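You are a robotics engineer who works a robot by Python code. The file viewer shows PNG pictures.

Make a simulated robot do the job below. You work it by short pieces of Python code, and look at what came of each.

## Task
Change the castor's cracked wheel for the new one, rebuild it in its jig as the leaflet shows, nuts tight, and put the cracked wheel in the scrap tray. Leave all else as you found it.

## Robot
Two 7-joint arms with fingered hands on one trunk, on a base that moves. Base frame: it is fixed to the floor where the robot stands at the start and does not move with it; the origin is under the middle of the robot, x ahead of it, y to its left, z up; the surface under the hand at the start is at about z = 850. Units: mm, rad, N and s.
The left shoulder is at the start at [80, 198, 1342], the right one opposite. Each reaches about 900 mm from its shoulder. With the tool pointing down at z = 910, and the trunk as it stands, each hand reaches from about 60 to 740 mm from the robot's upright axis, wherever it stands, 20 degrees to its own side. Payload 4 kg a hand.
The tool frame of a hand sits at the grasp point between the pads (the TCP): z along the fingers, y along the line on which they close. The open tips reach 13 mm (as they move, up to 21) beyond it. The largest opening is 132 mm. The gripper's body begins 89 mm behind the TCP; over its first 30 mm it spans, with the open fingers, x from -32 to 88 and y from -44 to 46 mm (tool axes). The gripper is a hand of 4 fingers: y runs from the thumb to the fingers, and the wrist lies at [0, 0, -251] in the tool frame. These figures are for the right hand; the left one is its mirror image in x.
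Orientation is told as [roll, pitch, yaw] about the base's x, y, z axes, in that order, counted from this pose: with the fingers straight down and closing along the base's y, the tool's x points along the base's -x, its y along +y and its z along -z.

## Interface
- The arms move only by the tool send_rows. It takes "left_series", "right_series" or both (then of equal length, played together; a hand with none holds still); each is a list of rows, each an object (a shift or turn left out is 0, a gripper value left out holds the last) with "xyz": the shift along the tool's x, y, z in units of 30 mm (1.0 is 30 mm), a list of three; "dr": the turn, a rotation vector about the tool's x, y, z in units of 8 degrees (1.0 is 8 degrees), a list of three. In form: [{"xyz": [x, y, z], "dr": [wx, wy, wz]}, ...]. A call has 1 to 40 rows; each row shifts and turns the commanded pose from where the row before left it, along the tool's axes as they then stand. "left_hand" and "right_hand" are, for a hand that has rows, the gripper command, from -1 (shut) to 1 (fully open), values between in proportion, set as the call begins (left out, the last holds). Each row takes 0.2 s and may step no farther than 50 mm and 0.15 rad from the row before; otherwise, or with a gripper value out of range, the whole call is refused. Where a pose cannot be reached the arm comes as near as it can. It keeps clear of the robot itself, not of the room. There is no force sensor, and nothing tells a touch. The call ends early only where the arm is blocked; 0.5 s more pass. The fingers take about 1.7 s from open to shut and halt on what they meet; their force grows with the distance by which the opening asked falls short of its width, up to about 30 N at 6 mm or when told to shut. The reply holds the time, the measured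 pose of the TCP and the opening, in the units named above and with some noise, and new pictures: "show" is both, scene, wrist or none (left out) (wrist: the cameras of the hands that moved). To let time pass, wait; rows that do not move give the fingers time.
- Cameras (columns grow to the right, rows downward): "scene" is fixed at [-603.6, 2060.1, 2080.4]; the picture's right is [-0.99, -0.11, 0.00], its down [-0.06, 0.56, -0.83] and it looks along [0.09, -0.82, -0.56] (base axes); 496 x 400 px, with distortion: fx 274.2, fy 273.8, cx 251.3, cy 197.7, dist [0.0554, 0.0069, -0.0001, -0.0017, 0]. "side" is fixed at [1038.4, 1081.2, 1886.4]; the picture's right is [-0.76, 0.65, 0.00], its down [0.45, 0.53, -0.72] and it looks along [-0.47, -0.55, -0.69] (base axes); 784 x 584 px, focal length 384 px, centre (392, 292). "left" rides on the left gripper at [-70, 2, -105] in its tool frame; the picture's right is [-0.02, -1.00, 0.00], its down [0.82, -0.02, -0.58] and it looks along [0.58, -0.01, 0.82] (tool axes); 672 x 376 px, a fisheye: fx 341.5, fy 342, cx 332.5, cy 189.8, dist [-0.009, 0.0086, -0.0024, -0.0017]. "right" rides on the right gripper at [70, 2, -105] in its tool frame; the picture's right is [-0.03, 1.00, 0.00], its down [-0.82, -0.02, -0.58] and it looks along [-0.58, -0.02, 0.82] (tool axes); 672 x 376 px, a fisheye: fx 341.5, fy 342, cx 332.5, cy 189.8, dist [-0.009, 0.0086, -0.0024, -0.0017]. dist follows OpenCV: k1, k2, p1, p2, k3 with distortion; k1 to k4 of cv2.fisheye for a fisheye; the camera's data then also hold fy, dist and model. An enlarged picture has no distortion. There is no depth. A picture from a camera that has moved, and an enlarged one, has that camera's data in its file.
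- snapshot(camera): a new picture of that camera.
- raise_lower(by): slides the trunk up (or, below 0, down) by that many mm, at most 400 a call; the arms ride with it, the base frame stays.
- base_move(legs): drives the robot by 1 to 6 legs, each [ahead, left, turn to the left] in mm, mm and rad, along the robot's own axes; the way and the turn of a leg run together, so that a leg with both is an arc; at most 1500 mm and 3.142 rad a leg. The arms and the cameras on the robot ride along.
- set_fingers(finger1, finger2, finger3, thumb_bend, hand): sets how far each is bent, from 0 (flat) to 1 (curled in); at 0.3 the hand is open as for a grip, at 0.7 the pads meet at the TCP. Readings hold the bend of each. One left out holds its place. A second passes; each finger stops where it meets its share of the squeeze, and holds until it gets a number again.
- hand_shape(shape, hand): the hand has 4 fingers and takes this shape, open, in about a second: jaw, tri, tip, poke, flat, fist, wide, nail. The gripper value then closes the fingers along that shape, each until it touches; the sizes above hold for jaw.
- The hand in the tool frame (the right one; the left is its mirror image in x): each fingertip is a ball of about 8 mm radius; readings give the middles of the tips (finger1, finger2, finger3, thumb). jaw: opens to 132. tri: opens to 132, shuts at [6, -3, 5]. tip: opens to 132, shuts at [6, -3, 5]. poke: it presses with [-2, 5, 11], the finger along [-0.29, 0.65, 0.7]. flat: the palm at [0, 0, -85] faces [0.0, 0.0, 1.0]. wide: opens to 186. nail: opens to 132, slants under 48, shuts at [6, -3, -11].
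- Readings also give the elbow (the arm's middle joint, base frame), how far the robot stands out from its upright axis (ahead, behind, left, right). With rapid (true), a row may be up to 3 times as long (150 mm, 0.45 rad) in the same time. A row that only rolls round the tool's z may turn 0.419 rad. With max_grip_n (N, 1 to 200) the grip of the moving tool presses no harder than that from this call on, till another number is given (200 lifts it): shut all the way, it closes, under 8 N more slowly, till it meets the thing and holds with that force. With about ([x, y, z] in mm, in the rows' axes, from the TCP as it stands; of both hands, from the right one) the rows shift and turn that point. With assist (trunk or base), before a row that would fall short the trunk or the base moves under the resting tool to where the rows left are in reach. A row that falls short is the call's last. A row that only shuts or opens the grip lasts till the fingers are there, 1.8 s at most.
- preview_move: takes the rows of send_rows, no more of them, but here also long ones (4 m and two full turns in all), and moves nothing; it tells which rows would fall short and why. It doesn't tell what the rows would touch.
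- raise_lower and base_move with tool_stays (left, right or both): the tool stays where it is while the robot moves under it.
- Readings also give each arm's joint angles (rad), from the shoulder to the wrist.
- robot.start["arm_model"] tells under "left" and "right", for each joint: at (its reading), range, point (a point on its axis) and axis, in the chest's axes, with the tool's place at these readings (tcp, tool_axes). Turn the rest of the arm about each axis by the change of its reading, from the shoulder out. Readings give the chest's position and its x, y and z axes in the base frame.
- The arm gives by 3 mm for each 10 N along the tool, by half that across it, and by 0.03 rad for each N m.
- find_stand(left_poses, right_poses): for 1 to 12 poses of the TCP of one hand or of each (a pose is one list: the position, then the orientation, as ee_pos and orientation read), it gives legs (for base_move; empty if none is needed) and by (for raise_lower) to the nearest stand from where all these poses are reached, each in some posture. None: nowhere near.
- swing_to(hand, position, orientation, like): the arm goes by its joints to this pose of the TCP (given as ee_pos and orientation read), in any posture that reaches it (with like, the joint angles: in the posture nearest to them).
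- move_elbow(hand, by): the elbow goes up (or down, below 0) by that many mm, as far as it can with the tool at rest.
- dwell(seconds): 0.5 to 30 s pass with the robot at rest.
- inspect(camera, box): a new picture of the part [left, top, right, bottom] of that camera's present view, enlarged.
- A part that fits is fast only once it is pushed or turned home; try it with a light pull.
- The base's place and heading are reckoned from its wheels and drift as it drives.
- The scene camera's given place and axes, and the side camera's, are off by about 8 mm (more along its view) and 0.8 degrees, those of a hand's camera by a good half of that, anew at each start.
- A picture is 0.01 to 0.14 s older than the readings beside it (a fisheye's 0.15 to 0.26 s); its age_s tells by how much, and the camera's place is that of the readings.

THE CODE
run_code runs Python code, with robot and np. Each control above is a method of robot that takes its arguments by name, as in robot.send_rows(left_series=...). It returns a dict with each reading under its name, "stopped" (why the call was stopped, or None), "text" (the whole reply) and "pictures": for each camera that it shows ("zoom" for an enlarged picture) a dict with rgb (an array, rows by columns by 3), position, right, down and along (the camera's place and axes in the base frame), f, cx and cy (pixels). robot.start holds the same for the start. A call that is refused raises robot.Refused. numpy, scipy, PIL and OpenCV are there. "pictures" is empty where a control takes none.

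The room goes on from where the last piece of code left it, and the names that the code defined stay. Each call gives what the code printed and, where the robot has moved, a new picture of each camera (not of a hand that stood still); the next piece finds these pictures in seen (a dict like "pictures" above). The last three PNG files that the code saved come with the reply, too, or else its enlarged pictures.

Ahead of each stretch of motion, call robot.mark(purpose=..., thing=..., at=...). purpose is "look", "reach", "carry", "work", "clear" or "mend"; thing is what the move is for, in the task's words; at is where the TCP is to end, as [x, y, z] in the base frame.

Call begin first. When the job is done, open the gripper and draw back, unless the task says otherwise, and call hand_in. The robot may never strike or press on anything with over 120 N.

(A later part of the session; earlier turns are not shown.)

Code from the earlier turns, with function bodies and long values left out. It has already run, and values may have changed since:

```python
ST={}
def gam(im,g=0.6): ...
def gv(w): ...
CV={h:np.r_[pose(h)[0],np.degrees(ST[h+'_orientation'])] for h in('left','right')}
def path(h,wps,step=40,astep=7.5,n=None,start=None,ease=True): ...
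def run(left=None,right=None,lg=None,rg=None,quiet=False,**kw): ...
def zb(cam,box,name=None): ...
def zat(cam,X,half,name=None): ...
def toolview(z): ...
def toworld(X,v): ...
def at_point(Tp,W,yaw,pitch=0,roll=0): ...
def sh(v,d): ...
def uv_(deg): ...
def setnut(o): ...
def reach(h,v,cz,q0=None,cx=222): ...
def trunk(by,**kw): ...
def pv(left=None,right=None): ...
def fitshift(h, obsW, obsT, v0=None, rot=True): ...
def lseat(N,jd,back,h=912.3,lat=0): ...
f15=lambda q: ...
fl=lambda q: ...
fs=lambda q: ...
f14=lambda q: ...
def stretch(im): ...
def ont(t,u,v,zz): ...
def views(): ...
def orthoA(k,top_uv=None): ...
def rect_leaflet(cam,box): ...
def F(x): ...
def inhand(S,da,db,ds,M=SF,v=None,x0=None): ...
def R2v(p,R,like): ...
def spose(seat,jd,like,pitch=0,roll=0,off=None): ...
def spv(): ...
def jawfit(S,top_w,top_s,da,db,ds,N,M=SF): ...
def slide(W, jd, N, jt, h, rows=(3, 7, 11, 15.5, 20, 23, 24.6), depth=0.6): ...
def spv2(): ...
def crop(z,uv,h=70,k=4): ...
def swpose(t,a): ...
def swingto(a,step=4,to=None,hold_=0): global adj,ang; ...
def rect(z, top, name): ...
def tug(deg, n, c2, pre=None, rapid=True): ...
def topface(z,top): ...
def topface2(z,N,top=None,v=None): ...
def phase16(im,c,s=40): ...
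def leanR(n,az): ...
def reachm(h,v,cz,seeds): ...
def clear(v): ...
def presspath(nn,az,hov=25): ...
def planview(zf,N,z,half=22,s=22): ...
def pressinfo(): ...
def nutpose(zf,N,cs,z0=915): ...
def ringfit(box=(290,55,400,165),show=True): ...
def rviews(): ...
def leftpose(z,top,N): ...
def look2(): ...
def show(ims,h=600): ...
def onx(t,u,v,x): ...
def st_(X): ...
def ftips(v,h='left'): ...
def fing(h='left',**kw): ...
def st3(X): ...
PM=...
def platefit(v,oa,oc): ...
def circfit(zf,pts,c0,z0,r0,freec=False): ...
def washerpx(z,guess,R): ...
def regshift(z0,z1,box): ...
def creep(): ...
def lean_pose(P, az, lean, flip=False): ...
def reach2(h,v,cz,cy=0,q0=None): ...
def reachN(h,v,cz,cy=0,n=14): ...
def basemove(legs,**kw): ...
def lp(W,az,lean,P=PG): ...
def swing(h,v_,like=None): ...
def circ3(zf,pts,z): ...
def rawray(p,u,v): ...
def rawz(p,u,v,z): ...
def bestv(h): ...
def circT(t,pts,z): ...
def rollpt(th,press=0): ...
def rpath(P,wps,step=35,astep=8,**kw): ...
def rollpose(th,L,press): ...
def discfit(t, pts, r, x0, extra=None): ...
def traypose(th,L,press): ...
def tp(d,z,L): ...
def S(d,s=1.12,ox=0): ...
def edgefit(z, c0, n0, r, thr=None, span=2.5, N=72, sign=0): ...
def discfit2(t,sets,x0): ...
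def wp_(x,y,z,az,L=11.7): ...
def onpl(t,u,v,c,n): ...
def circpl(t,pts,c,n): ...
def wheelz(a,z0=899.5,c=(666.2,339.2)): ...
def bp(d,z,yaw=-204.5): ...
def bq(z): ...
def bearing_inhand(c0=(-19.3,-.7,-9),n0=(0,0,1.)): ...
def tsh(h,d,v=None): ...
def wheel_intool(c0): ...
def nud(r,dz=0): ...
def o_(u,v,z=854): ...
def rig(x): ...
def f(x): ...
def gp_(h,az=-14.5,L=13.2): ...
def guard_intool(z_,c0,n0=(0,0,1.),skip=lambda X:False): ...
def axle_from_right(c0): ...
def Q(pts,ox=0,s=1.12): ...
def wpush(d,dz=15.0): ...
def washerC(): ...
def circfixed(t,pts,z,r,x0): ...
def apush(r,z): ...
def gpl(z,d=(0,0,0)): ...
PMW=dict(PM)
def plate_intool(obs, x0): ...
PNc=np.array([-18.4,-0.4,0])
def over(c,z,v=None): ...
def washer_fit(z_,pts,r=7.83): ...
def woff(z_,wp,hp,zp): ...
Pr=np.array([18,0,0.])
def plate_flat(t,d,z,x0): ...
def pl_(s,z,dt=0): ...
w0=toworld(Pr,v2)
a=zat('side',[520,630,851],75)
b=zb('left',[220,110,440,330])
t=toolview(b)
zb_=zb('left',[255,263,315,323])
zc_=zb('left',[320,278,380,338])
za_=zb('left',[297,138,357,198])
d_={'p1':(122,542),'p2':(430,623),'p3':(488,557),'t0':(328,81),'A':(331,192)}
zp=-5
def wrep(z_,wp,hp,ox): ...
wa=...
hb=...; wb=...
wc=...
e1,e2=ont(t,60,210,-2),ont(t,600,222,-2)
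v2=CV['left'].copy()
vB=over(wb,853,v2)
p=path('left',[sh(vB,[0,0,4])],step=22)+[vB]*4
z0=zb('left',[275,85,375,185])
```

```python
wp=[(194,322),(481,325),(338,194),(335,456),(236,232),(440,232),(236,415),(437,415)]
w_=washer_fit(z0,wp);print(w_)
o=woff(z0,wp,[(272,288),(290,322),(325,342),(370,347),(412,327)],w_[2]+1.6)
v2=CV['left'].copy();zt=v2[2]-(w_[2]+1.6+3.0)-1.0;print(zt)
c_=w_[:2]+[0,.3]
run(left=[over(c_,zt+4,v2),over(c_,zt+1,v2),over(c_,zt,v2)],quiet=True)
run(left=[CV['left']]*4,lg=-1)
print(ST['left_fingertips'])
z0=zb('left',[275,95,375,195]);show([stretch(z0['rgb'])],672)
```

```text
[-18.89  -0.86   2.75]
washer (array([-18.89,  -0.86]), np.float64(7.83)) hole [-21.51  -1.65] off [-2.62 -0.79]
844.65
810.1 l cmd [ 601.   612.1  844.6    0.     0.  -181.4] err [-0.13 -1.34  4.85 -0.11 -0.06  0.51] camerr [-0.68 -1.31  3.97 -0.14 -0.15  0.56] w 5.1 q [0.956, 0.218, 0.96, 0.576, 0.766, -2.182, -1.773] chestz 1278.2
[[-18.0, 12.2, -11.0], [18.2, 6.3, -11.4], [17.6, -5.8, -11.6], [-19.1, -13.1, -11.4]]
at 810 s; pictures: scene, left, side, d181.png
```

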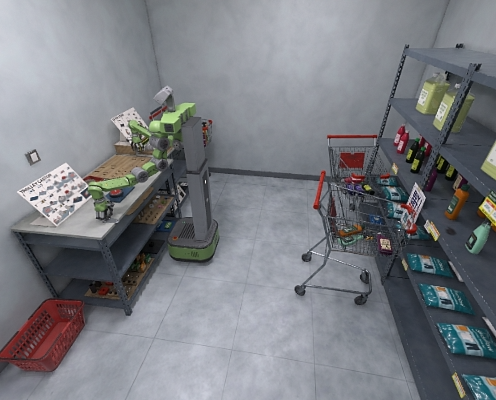

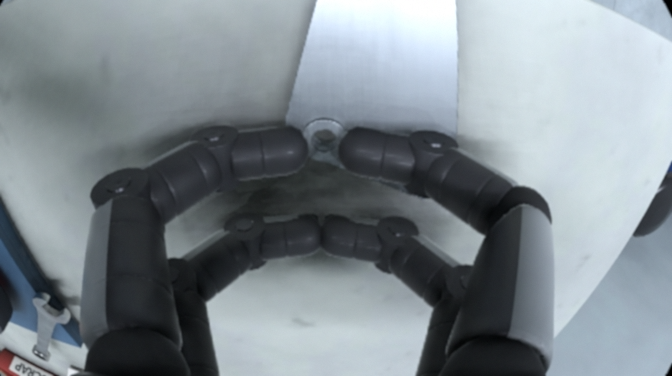

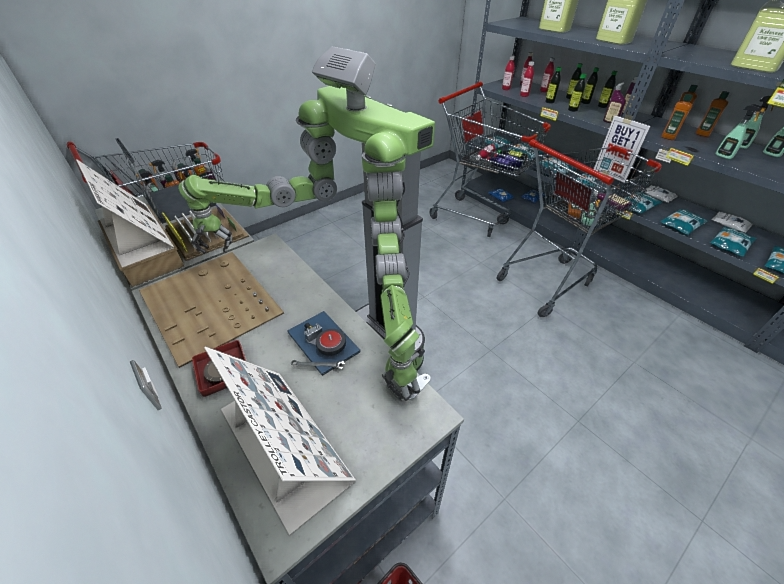

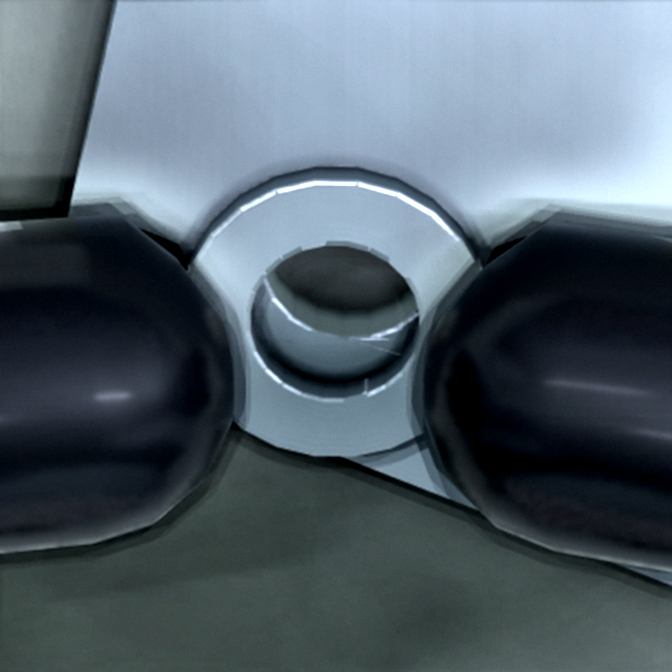

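```python
o=woff(z0,[(197,258),(260,202),(335,182),(410,202),(472,260),(250,435),(335,456),(415,438)],[(267,282),(285,314),(320,334),(365,338),(414,317)],-3.8)
v2=CV['left'].copy()
run(left=[tsh('left',[0,0,-1.0],v2),tsh('left',[o[0]*.5,o[1]*.5,-1.5],v2)]+[tsh('left',[o[0],o[1],-1.5],v2)]*3)
z0=zb('left',[275,95,375,195]);show([stretch(z0['rgb'])],672)
```

```text
washer (array([-19.2 ,  -0.94]), np.float64(7.83)) hole [-22.13  -1.68] off [-2.93 -0.74]
811.3 l cmd [ 598.1  612.9  846.2    0.     0.  -181.4] err [-1.72 -1.85  2.55  0.   -0.06  0.51] camerr [-0.7  -1.86  3.18 -0.05 -0.06  0.5 ] w 4.8 q [0.965, 0.208, 0.969, 0.581, 0.77, -2.187, -1.777] chestz 1278.2
at 811 s; pictures: scene, left, side, d182.png
```

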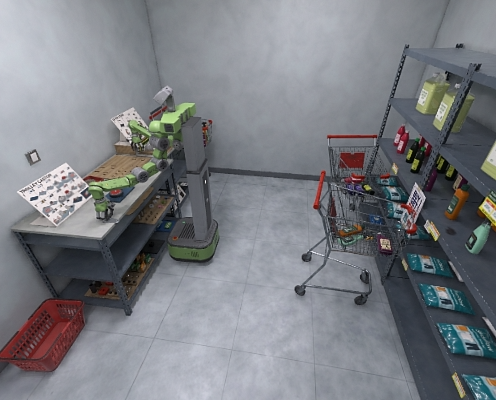

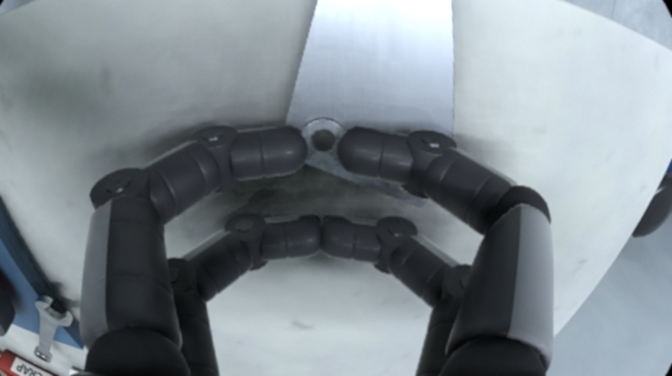

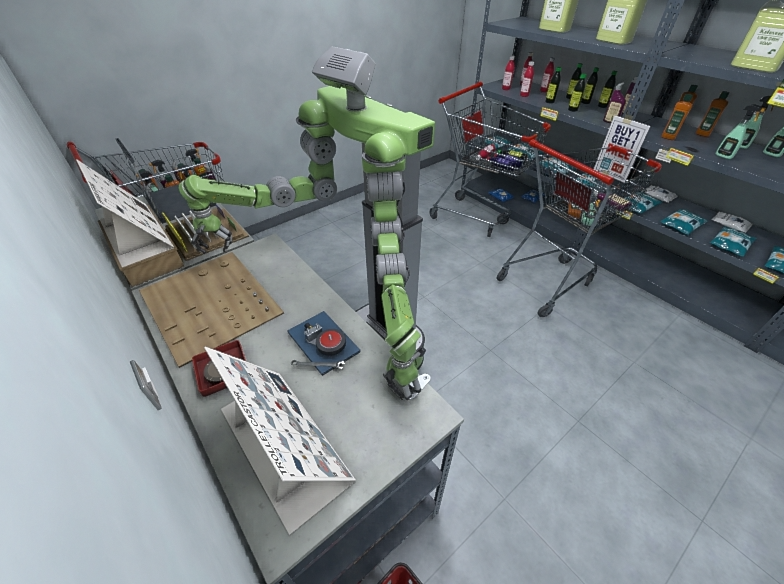

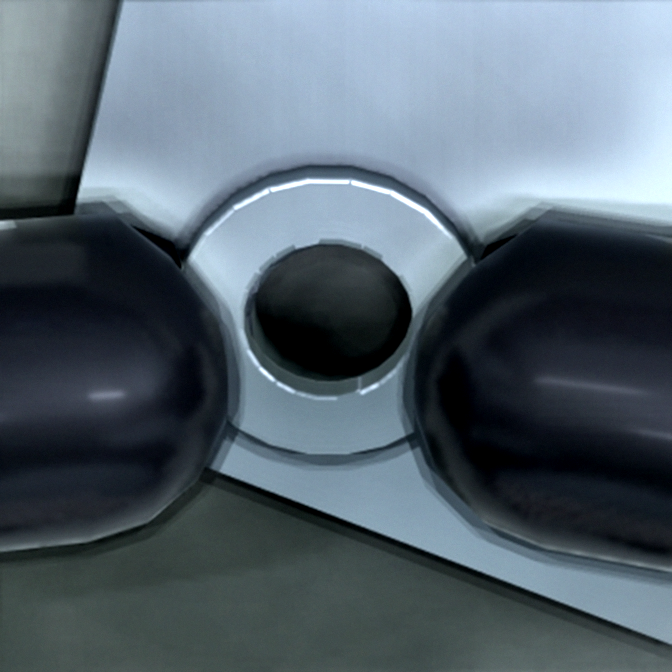

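```python
v2=CV['left'].copy()
run(left=[tsh('left',[.2,0,1.0],v2)]*2,quiet=True)
v2=CV['left'].copy();dC=wc-hb+[-.8,-.3];vC=tsh('left',np.r_[dC,0],v2);vC[2]=850.5
run(left=[v2,v2,sh(v2,[0,0,2]),sh(v2,[0,0,6]),sh(v2*.6+vC*.4,[0,0,5]),sh(vC,[0,0,2]),vC,vC,vC,vC],lg=gv(16))
z0=zb('left',[275,85,375,185]);z1=zb('left',[190,50,290,150]);show([stretch(z1['rgb']),stretch(z0['rgb'])],672)
```

```text
814.9 l cmd [ 612.7  645.4  850.5    0.     0.  -181.4] err [-0.54 -0.31  3.1   0.   -0.06  0.51] camerr [ 0.22  0.44  1.49 -0.02 -0.09  0.52] w 15.7 q [0.977, 0.422, 0.801, 0.485, 0.724, -2.11, -1.836] chestz 1278.2
at 815 s; pictures: scene, left, side, d183.png
```

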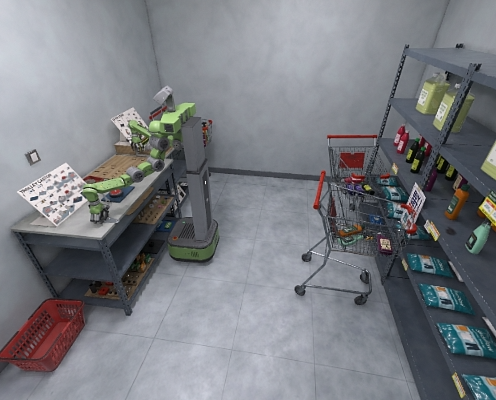

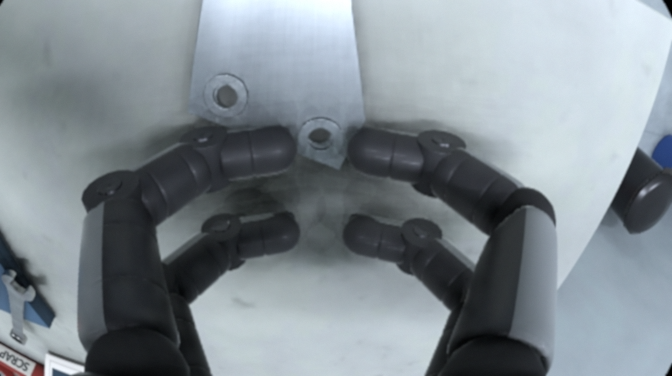

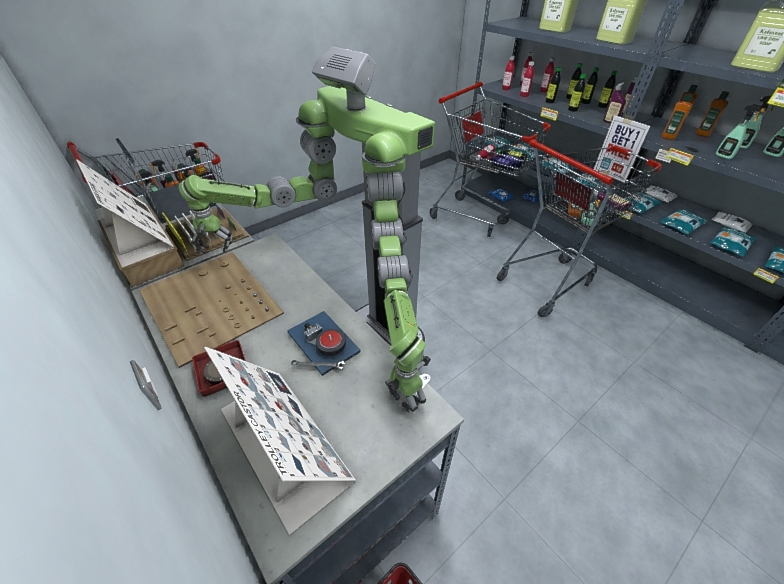

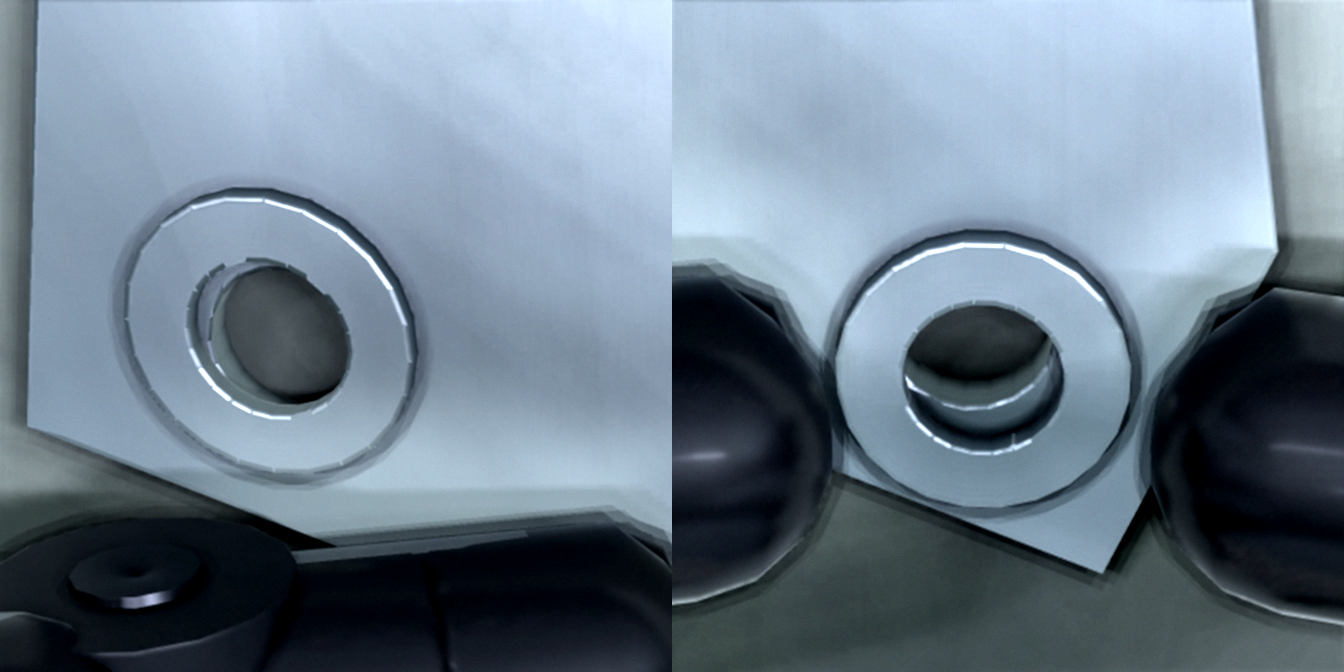

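```python
wp=[(u-672,v) for u,v in [(838,372),(1130,378),(985,243),(982,508),(880,282),(1088,284),(880,466),(1086,468)]]
w_=washer_fit(z0,wp);print(w_)
o=woff(z0,wp,[(u-672,v) for u,v in [(906,378),(930,400),(970,408),(1015,398),(1045,368),(1053,340)]],w_[2]+1.6)
oB=woff(z1,[(127,305),(150,230),(240,198),(320,215),(385,280),(410,365),(375,445),(290,473),(210,445),(150,385)],[(247,270),(222,292),(211,335),(222,378)],w_[2]+1.6)
v2=CV['left'].copy();zt=v2[2]-(w_[2]+1.6+3.0)-1.0;print(zt)
c_=w_[:2]+[-.2,.3]
run(left=[over(c_,zt+3,v2),over(c_,zt+1,v2),over(c_,zt,v2)],quiet=True)
run(left=[CV['left']]*4,lg=-1)
print(ST['left_fingertips'])
z0=zb('left',[275,95,375,195]);show([stretch(z0['rgb'])],672)
```

```text
[-17.77   0.41  -1.25]
washer (array([-17.77,   0.41]), np.float64(7.83)) hole [-19.76   1.23] off [-1.99  0.82]
washer (array([-33.87,  32.92]), np.float64(7.84)) hole [-32.89  32.33] off [ 0.98 -0.59]
846.15
816.8 l cmd [ 613.1  644.3  846.2    0.     0.  -181.4] err [-1.75 -0.69  3.45  0.   -0.06  0.51] camerr [ 0.72 -0.61  3.45 -0.03 -0.08  0.52] w 4.6 q [0.976, 0.419, 0.792, 0.489, 0.717, -2.1, -1.84] chestz 1278.2
[[-18.4, 11.8, -10.8], [18.3, 5.2, -11.6], [17.6, -7.4, -10.3], [-18.5, -13.7, -10.2]]
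at 817 s; pictures: scene, left, side, d184.png
```

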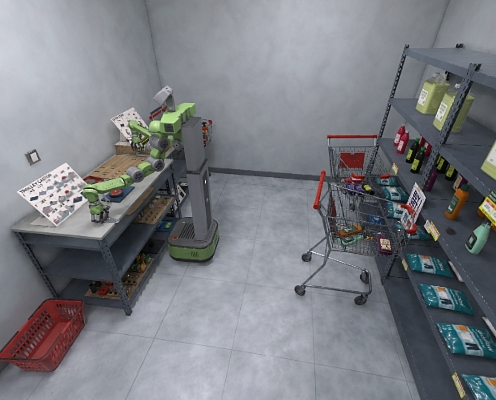

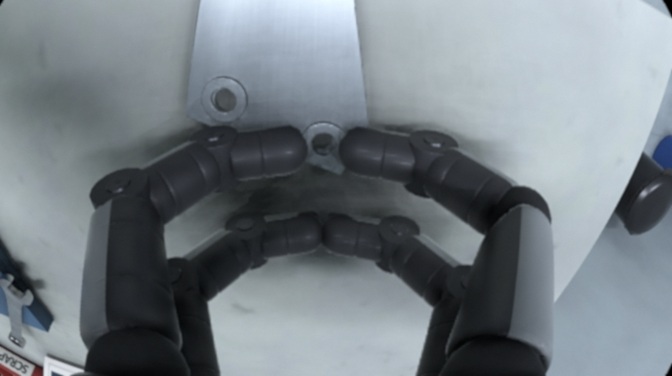

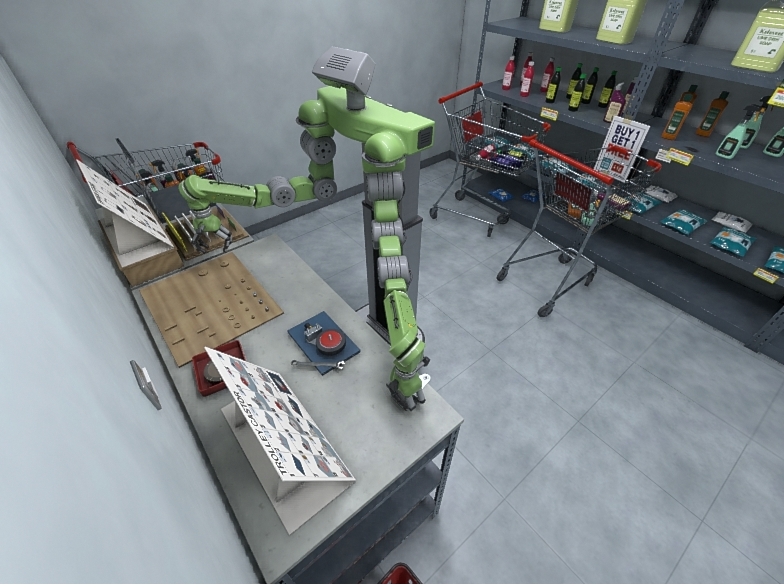

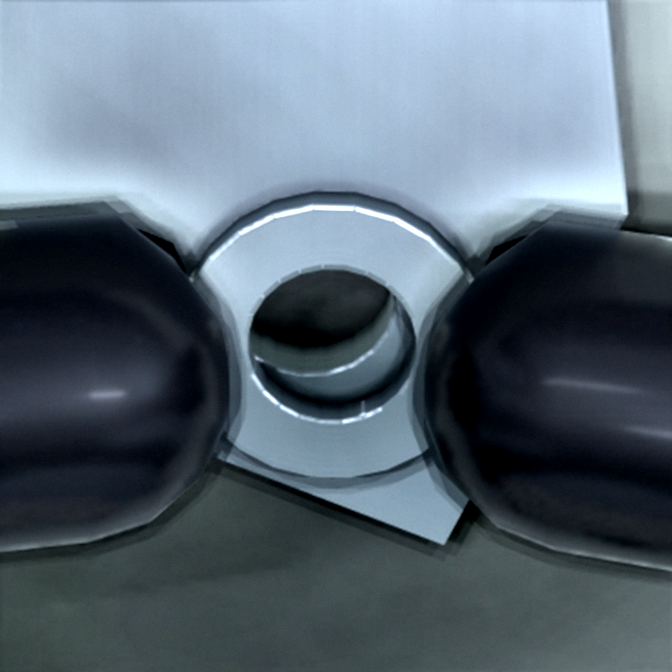

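```python
o=woff(z0,[(203,272),(258,226),(332,207),(407,226),(463,278),(240,450),(330,478),(420,455)],[(256,359),(280,371),(310,374),(355,362),(385,335),(395,300)],-3.8)
v2=CV['left'].copy();o=o*.8
run(left=[tsh('left',[0,0,-1.0],v2),tsh('left',[o[0]*.5,o[1]*.5,-1.5],v2)]+[tsh('left',[o[0],o[1],-1.5],v2)]*4)
z0=zb('left',[275,95,375,195]);show([stretch(z0['rgb'])],672)
```

```text
washer (array([-17.87,  -0.84]), np.float64(7.82)) hole [-19.99   0.55] off [-2.12  1.39]
818.1 l cmd [ 611.4  643.2  847.6    0.     0.  -181.4] err [-0.92 -0.02  1.95  0.   -0.06  0.51] camerr [ 0.47  0.84  1.63 -0.04 -0.02  0.57] w 3.7 q [0.977, 0.41, 0.803, 0.492, 0.723, -2.105, -1.84] chestz 1278.2
at 818 s; pictures: scene, side, d185.png
```

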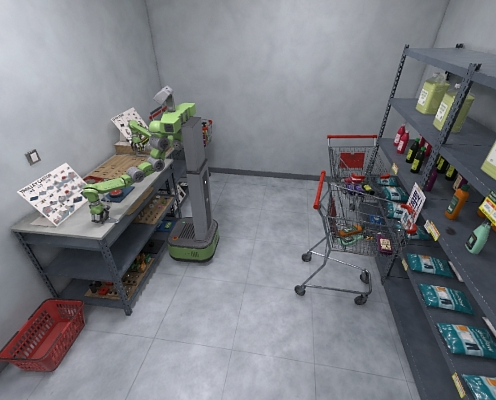

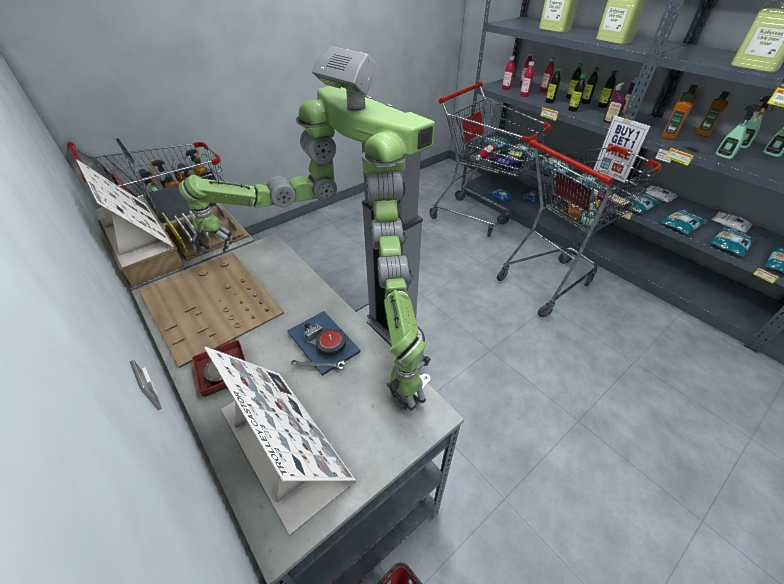

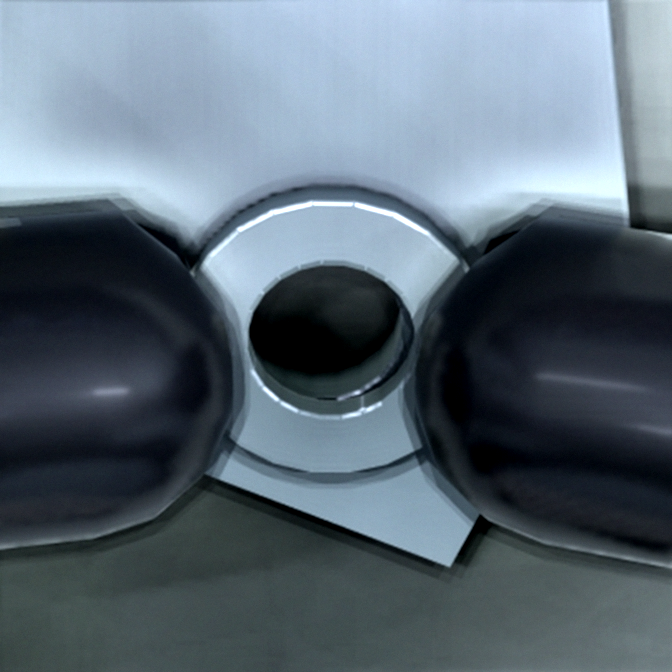

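```python
s_=robot.snapshot(camera='left')['pictures']['left']
z_=zb('left',[275,95,375,195])
sd=robot.snapshot(camera='side')['pictures']['side']
show([s_['rgb'],z_['rgb']],520)
print(PNc,PM,PMW)
print(ST['left_fingertips'])
```

```text
[-18.4  -0.4   0. ] {'t0': array([-15.623,  -0.036,   0.   ]), 'tl': array([-14.588,  -5.238,   0.   ]), 'tr': array([-15.019,   5.389,   0.   ]), 'l2': array([ -7.582, -13.102,   0.   ]), 'r2': array([-8.867, 13.815,  0.   ]), 'p1': array([ 74.026, -30.414,   0.   ]), 'p2': array([94.394, 25.628,  0.   ]), 'p3': array([73.562, 33.247,  0.   ])} {'t0': array([-15.623,  -0.036,   0.   ]), 'tl': array([-14.588,  -5.238,   0.   ]), 'tr': array([-15.019,   5.389,   0.   ]), 'l2': array([ -7.582, -13.102,   0.   ]), 'r2': array([-8.867, 13.815,  0.   ]), 'p1': array([ 74.026, -30.414,   0.   ]), 'p2': array([94.394, 25.628,  0.   ]), 'p3': array([73.562, 33.247,  0.   ]), 'A': array([0. , 0. , 1.6]), 'B': array([ 67.6, -15.2,   1.6]), 'C': array([79.3, 16.5,  1.6])}
[[-18.4, 11.8, -10.8], [17.4, 6.1, -12.0], [17.9, -6.2, -12.3], [-19.4, -12.6, -10.1]]
at 818 s; pictures: d186.png
```

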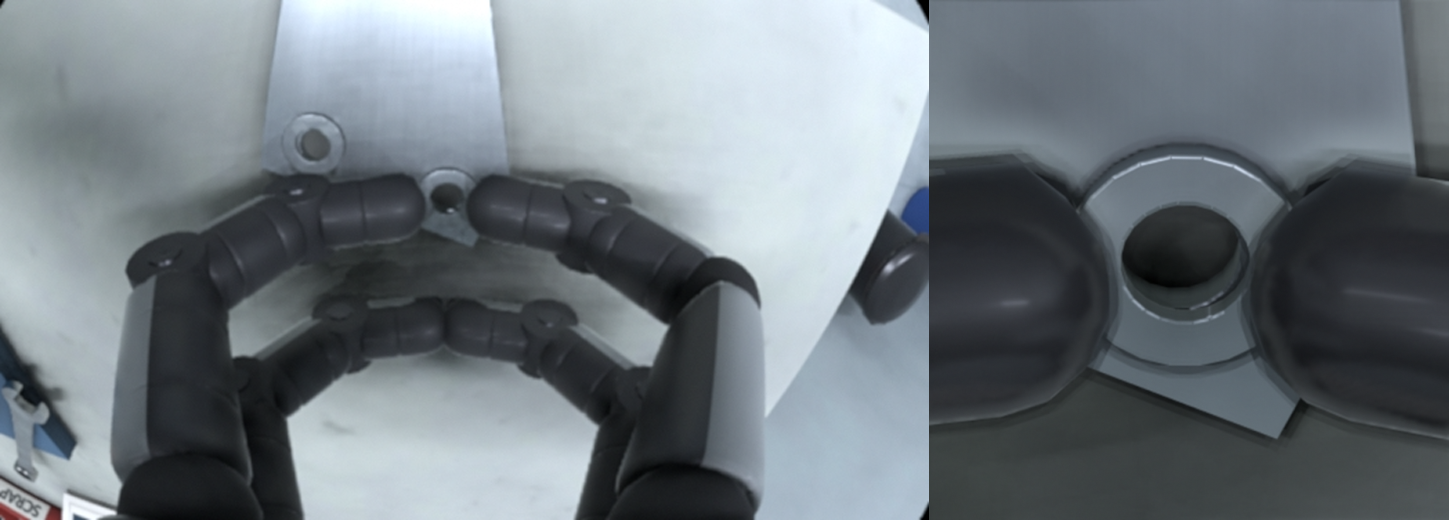

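```python
robot.mark(purpose='mend',thing='washer C onto its hole in the plate',at=[611.4,642.7,846.6])
v1=tsh('left',[0,0.5,0]);v2=sh(v1,[0,0,-1.0])
run(left=[v1,v2,v2,v2])
z1=zb('left',[275,95,375,195])
show([z1['rgb']],600)
```

```text
819.0 l cmd [ 611.4  642.7  846.6    0.     0.  -181.4] err [-0.81  0.28  2.65 -0.11 -0.06  0.51] camerr [ 0.56  1.13  2.42 -0.09 -0.03  0.57] w 3.8 q [0.977, 0.41, 0.801, 0.492, 0.721, -2.103, -1.84] chestz 1278.3
at 819 s; pictures: scene, side, d187.png
```

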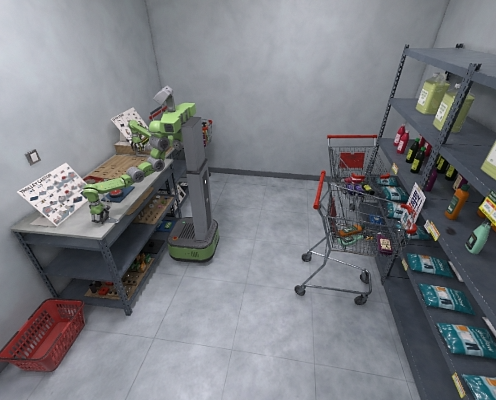

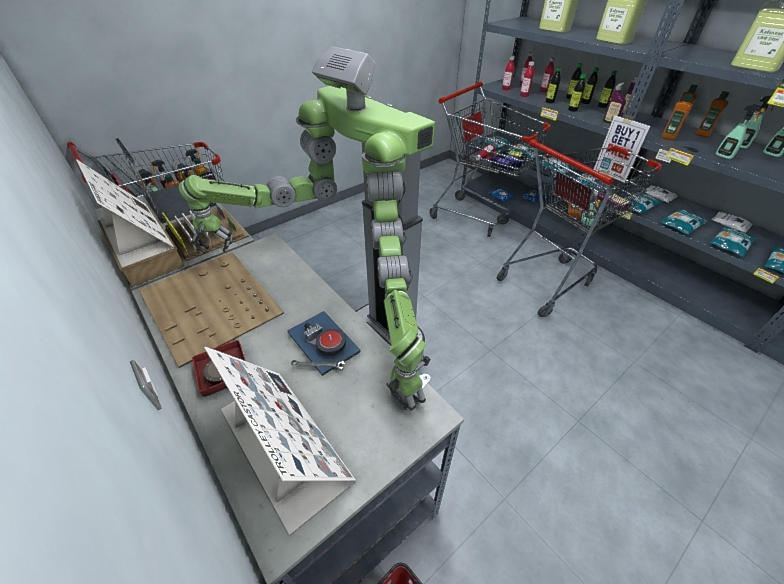

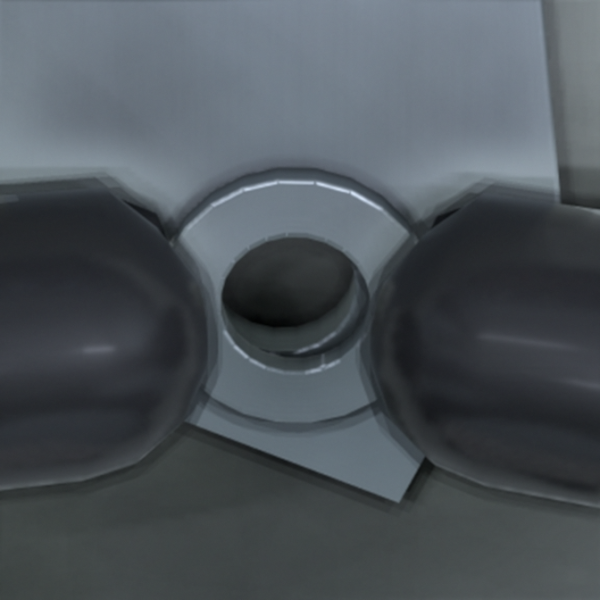

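```python
z1=zb('left',[300,120,348,168])
print(z1['rgb'].shape)
show([gam(z1['rgb'],0.7) if 'gam' in globals() else z1['rgb']],900)
```

```text
(672, 672, 3)
at 819 s; pictures: d188.png
```

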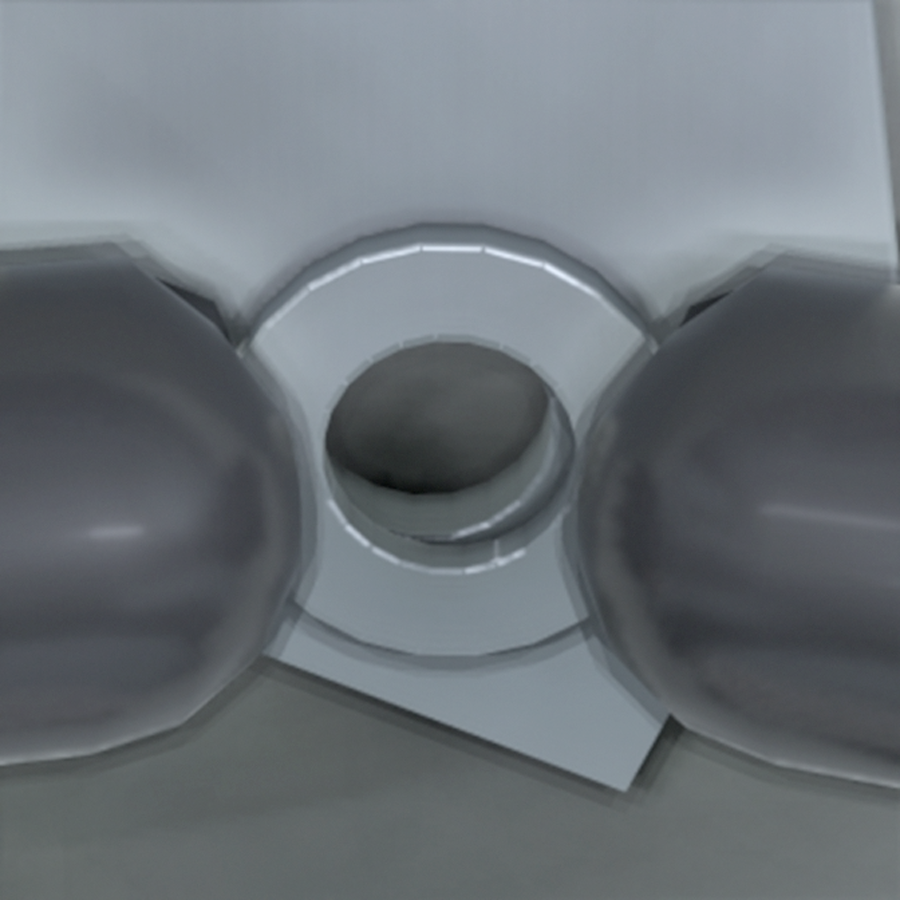

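```python
v1=tsh('left',[0,0.9,-0.5]);v2=sh(v1,[0,0,-0.5])
run(left=[v1,v1,v2,v2,v2])
z1=zb('left',[300,120,348,168])
show([gam(z1['rgb'],0.7)],700)
```

```text
820.1 l cmd [ 611.4  641.8  846.6    0.     0.  -181.4] err [-0.49 -1.92  4.25  0.   -0.06  0.51] camerr [ 0.97 -2.03  2.85 -0.1  -0.09  0.51] w 3.8 q [0.974, 0.396, 0.817, 0.497, 0.724, -2.11, -1.833] chestz 1278.2
at 820 s; pictures: scene, left, side, d189.png
```

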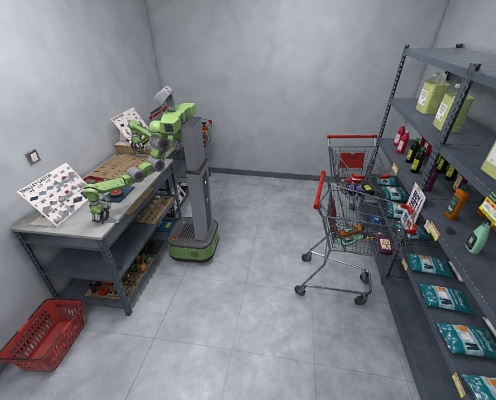

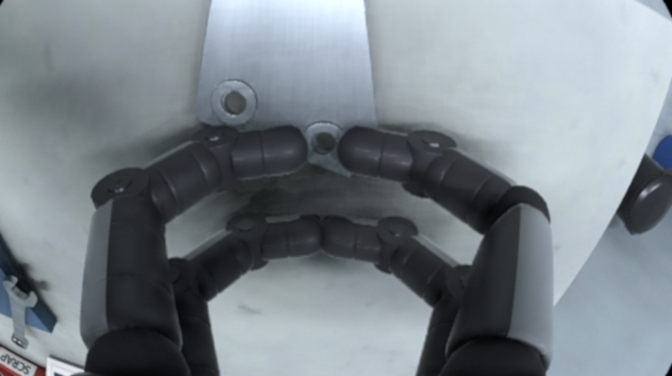

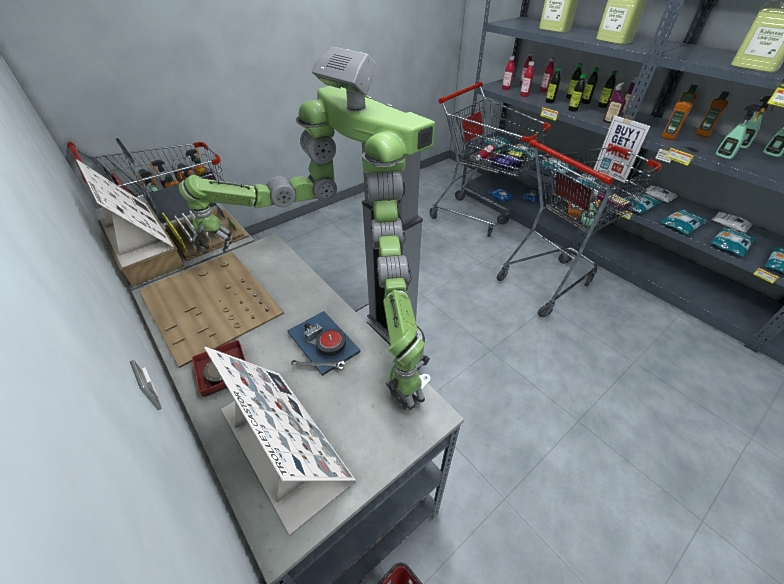

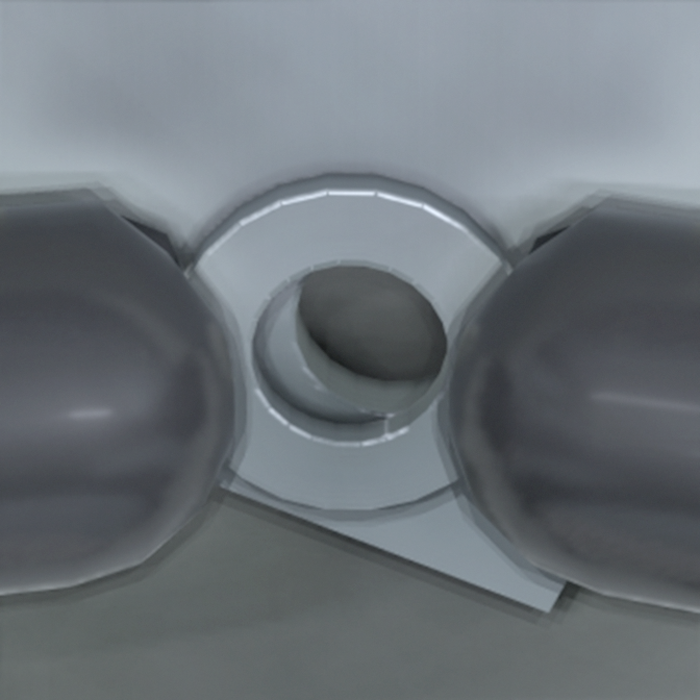

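```python
v1=tsh('left',[-0.2,-1.2,0])
run(left=[v1,v1,v1,v1])
z1=zb('left',[300,120,348,168])
show([gam(z1['rgb'],0.7)],700)
```

```text
821.0 l cmd [ 611.2  643.   846.6    0.     0.  -181.4] err [-0.82 -1.02  3.45  0.   -0.06  0.51] camerr [ 2.04 -0.66  3.91 -0.04 -0.03  0.42] w 4.1 q [0.976, 0.405, 0.808, 0.494, 0.723, -2.107, -1.836] chestz 1278.2
at 821 s; pictures: scene, side, d190.png
```

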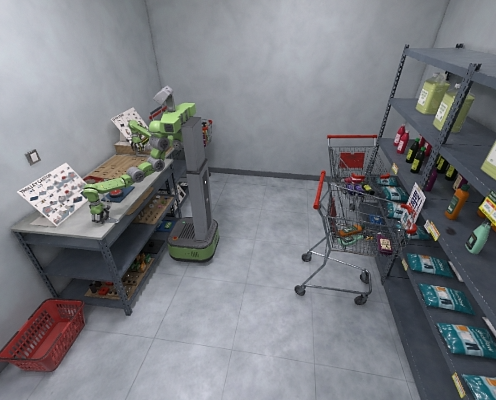

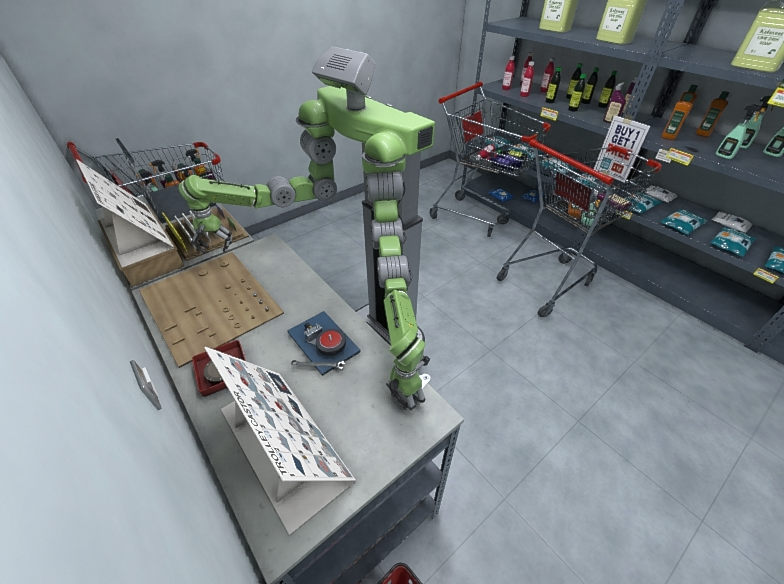

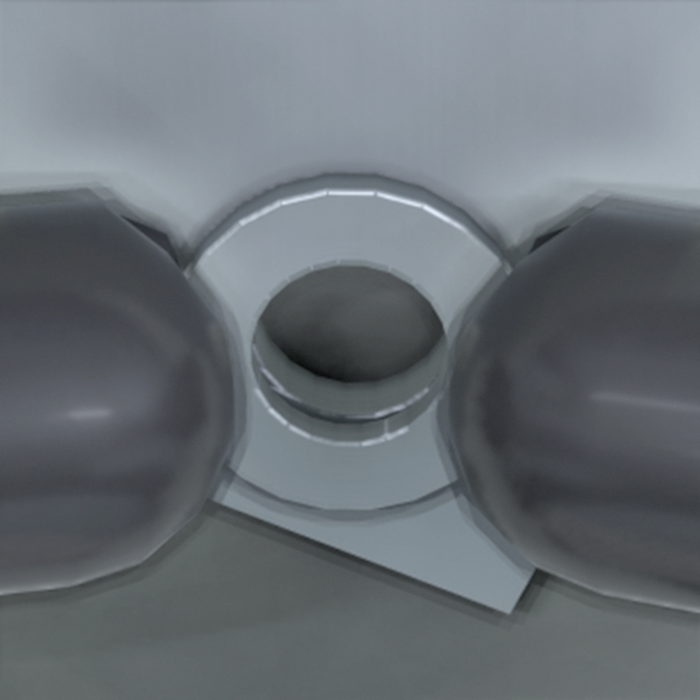

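```python
vC=CV['left'].copy()
run(left=[vC,vC,vC],lg=gv(16))
robot.mark(purpose='mend',thing='washer B onto its hole in the plate',at=[597,610,851])
vB=over(np.array([-33.,33.]),851.5,vC)
print(vB)
run(left=path('left',[sh(vC,[0,0,5.5]),vB],step=15)+[vB,vB])
s_=robot.snapshot(camera='left')['pictures']['left']
z_=zb('left',[275,95,375,195])
show([s_['rgb'],z_['rgb']],672)
```

```text
822.6 l cmd [ 611.2  643.   846.6    0.     0.  -181.4] err [-0.92 -1.02  3.35  0.   -0.06  0.51] camerr [ 1.94 -0.7   3.81 -0.01 -0.03  0.42] w 17.4 q [0.976, 0.405, 0.808, 0.494, 0.723, -2.107, -1.836] chestz 1278.2
[ 595.808  609.991  851.5      0.       0.    -181.4  ]
824.1 l cmd [ 595.8  610.   851.5    0.     0.  -181.4] err [-0.71 -0.29  5.    0.   -0.06  0.51] camerr [ 0.96  0.09  3.67 -0.02 -0.03  0.37] w 16.3 q [0.965, 0.194, 0.998, 0.576, 0.78, -2.203, -1.768] chestz 1278.2
at 824 s; pictures: scene, left, side, d191.png
```

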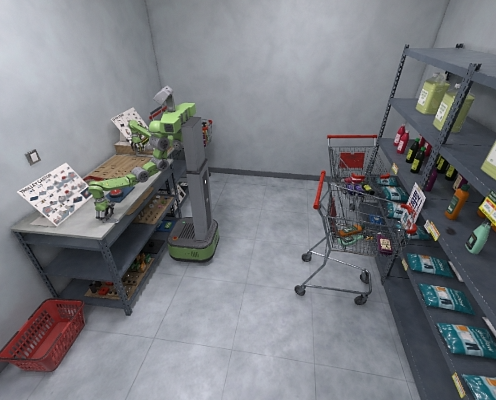

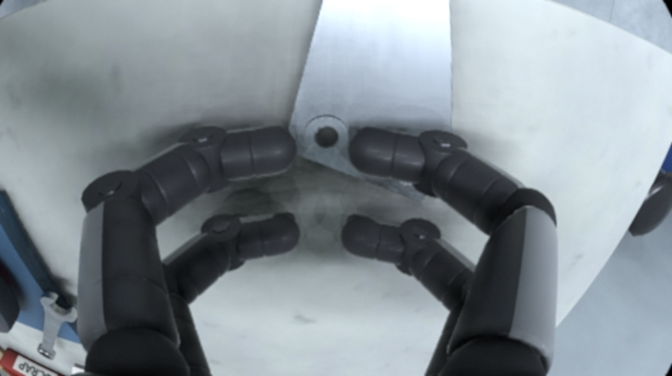

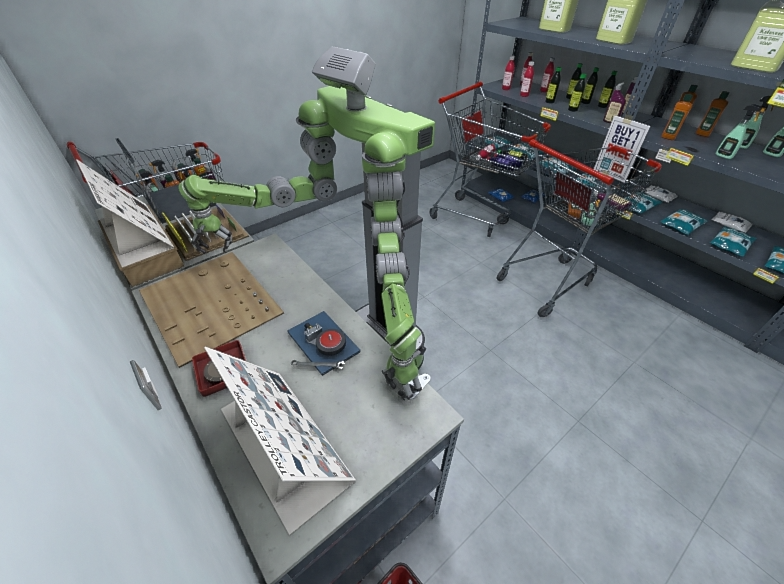

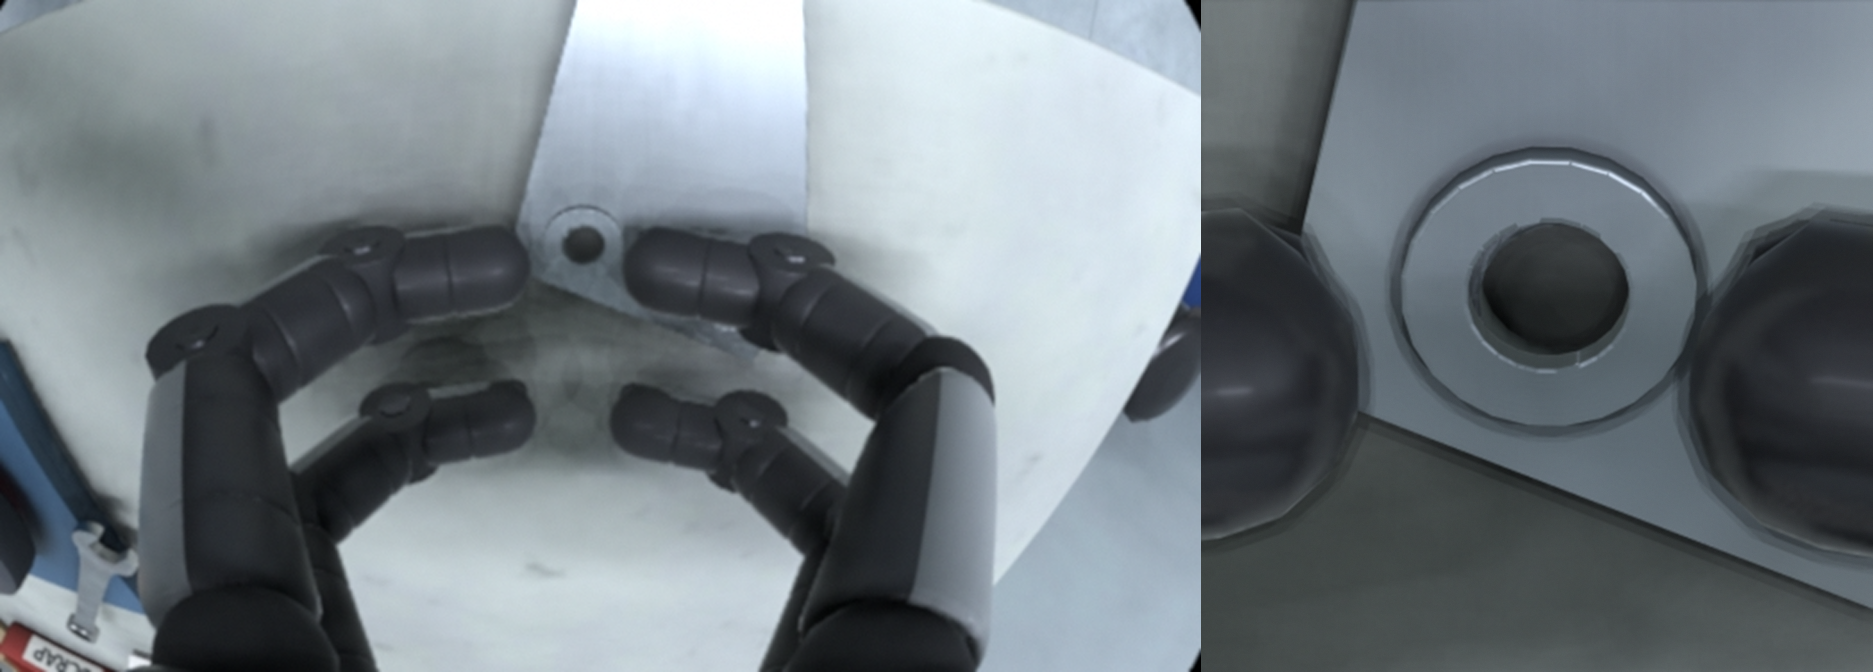

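```python
wp=[(202,292),(494,292),(348,161),(348,426),(245,198),(452,200),(246,388),(450,388)]
cB=washer_fit(z_,wp);print(cB)
z2=zb('left',[302,113,350,161]);show([gam(z2['rgb'],0.7)],900)
```

```text
[-18.12   -1.52   -0.125]
at 824 s; pictures: d192.png
```

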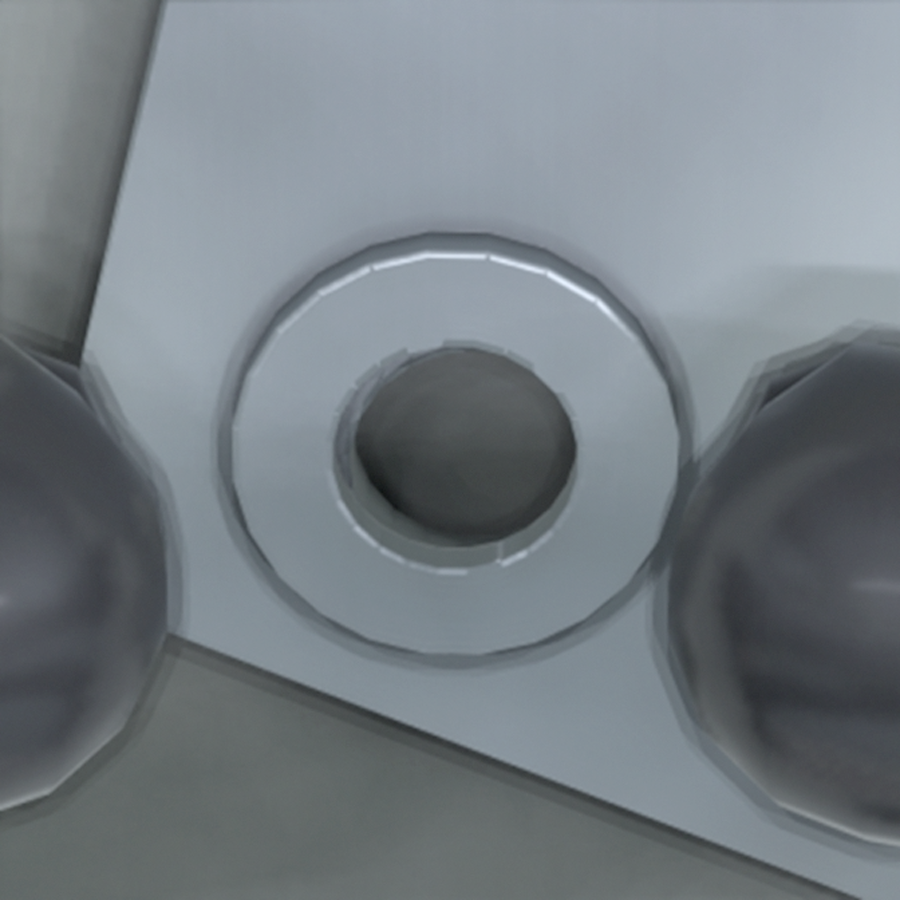

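```python
v1=over(np.array([-18.12,-2.0]),CV['left'][2]-2);v2=sh(v1,[0,0,-3.2])
run(left=[v1,v2,v2,v2])
z_=zb('left',[275,95,375,195]);show([z_['rgb']],672)
```

```text
825.0 l cmd [ 596.1  611.6  846.3    0.     0.  -181.4] err [-0.33 -2.68  2.8   0.   -0.06  0.51] camerr [ 0.21 -1.38  1.98 -0.12 -0.1   0.57] w 16.1 q [0.965, 0.197, 0.983, 0.578, 0.77, -2.185, -1.778] chestz 1278.3
at 825 s; pictures: scene, left, side, d193.png
```

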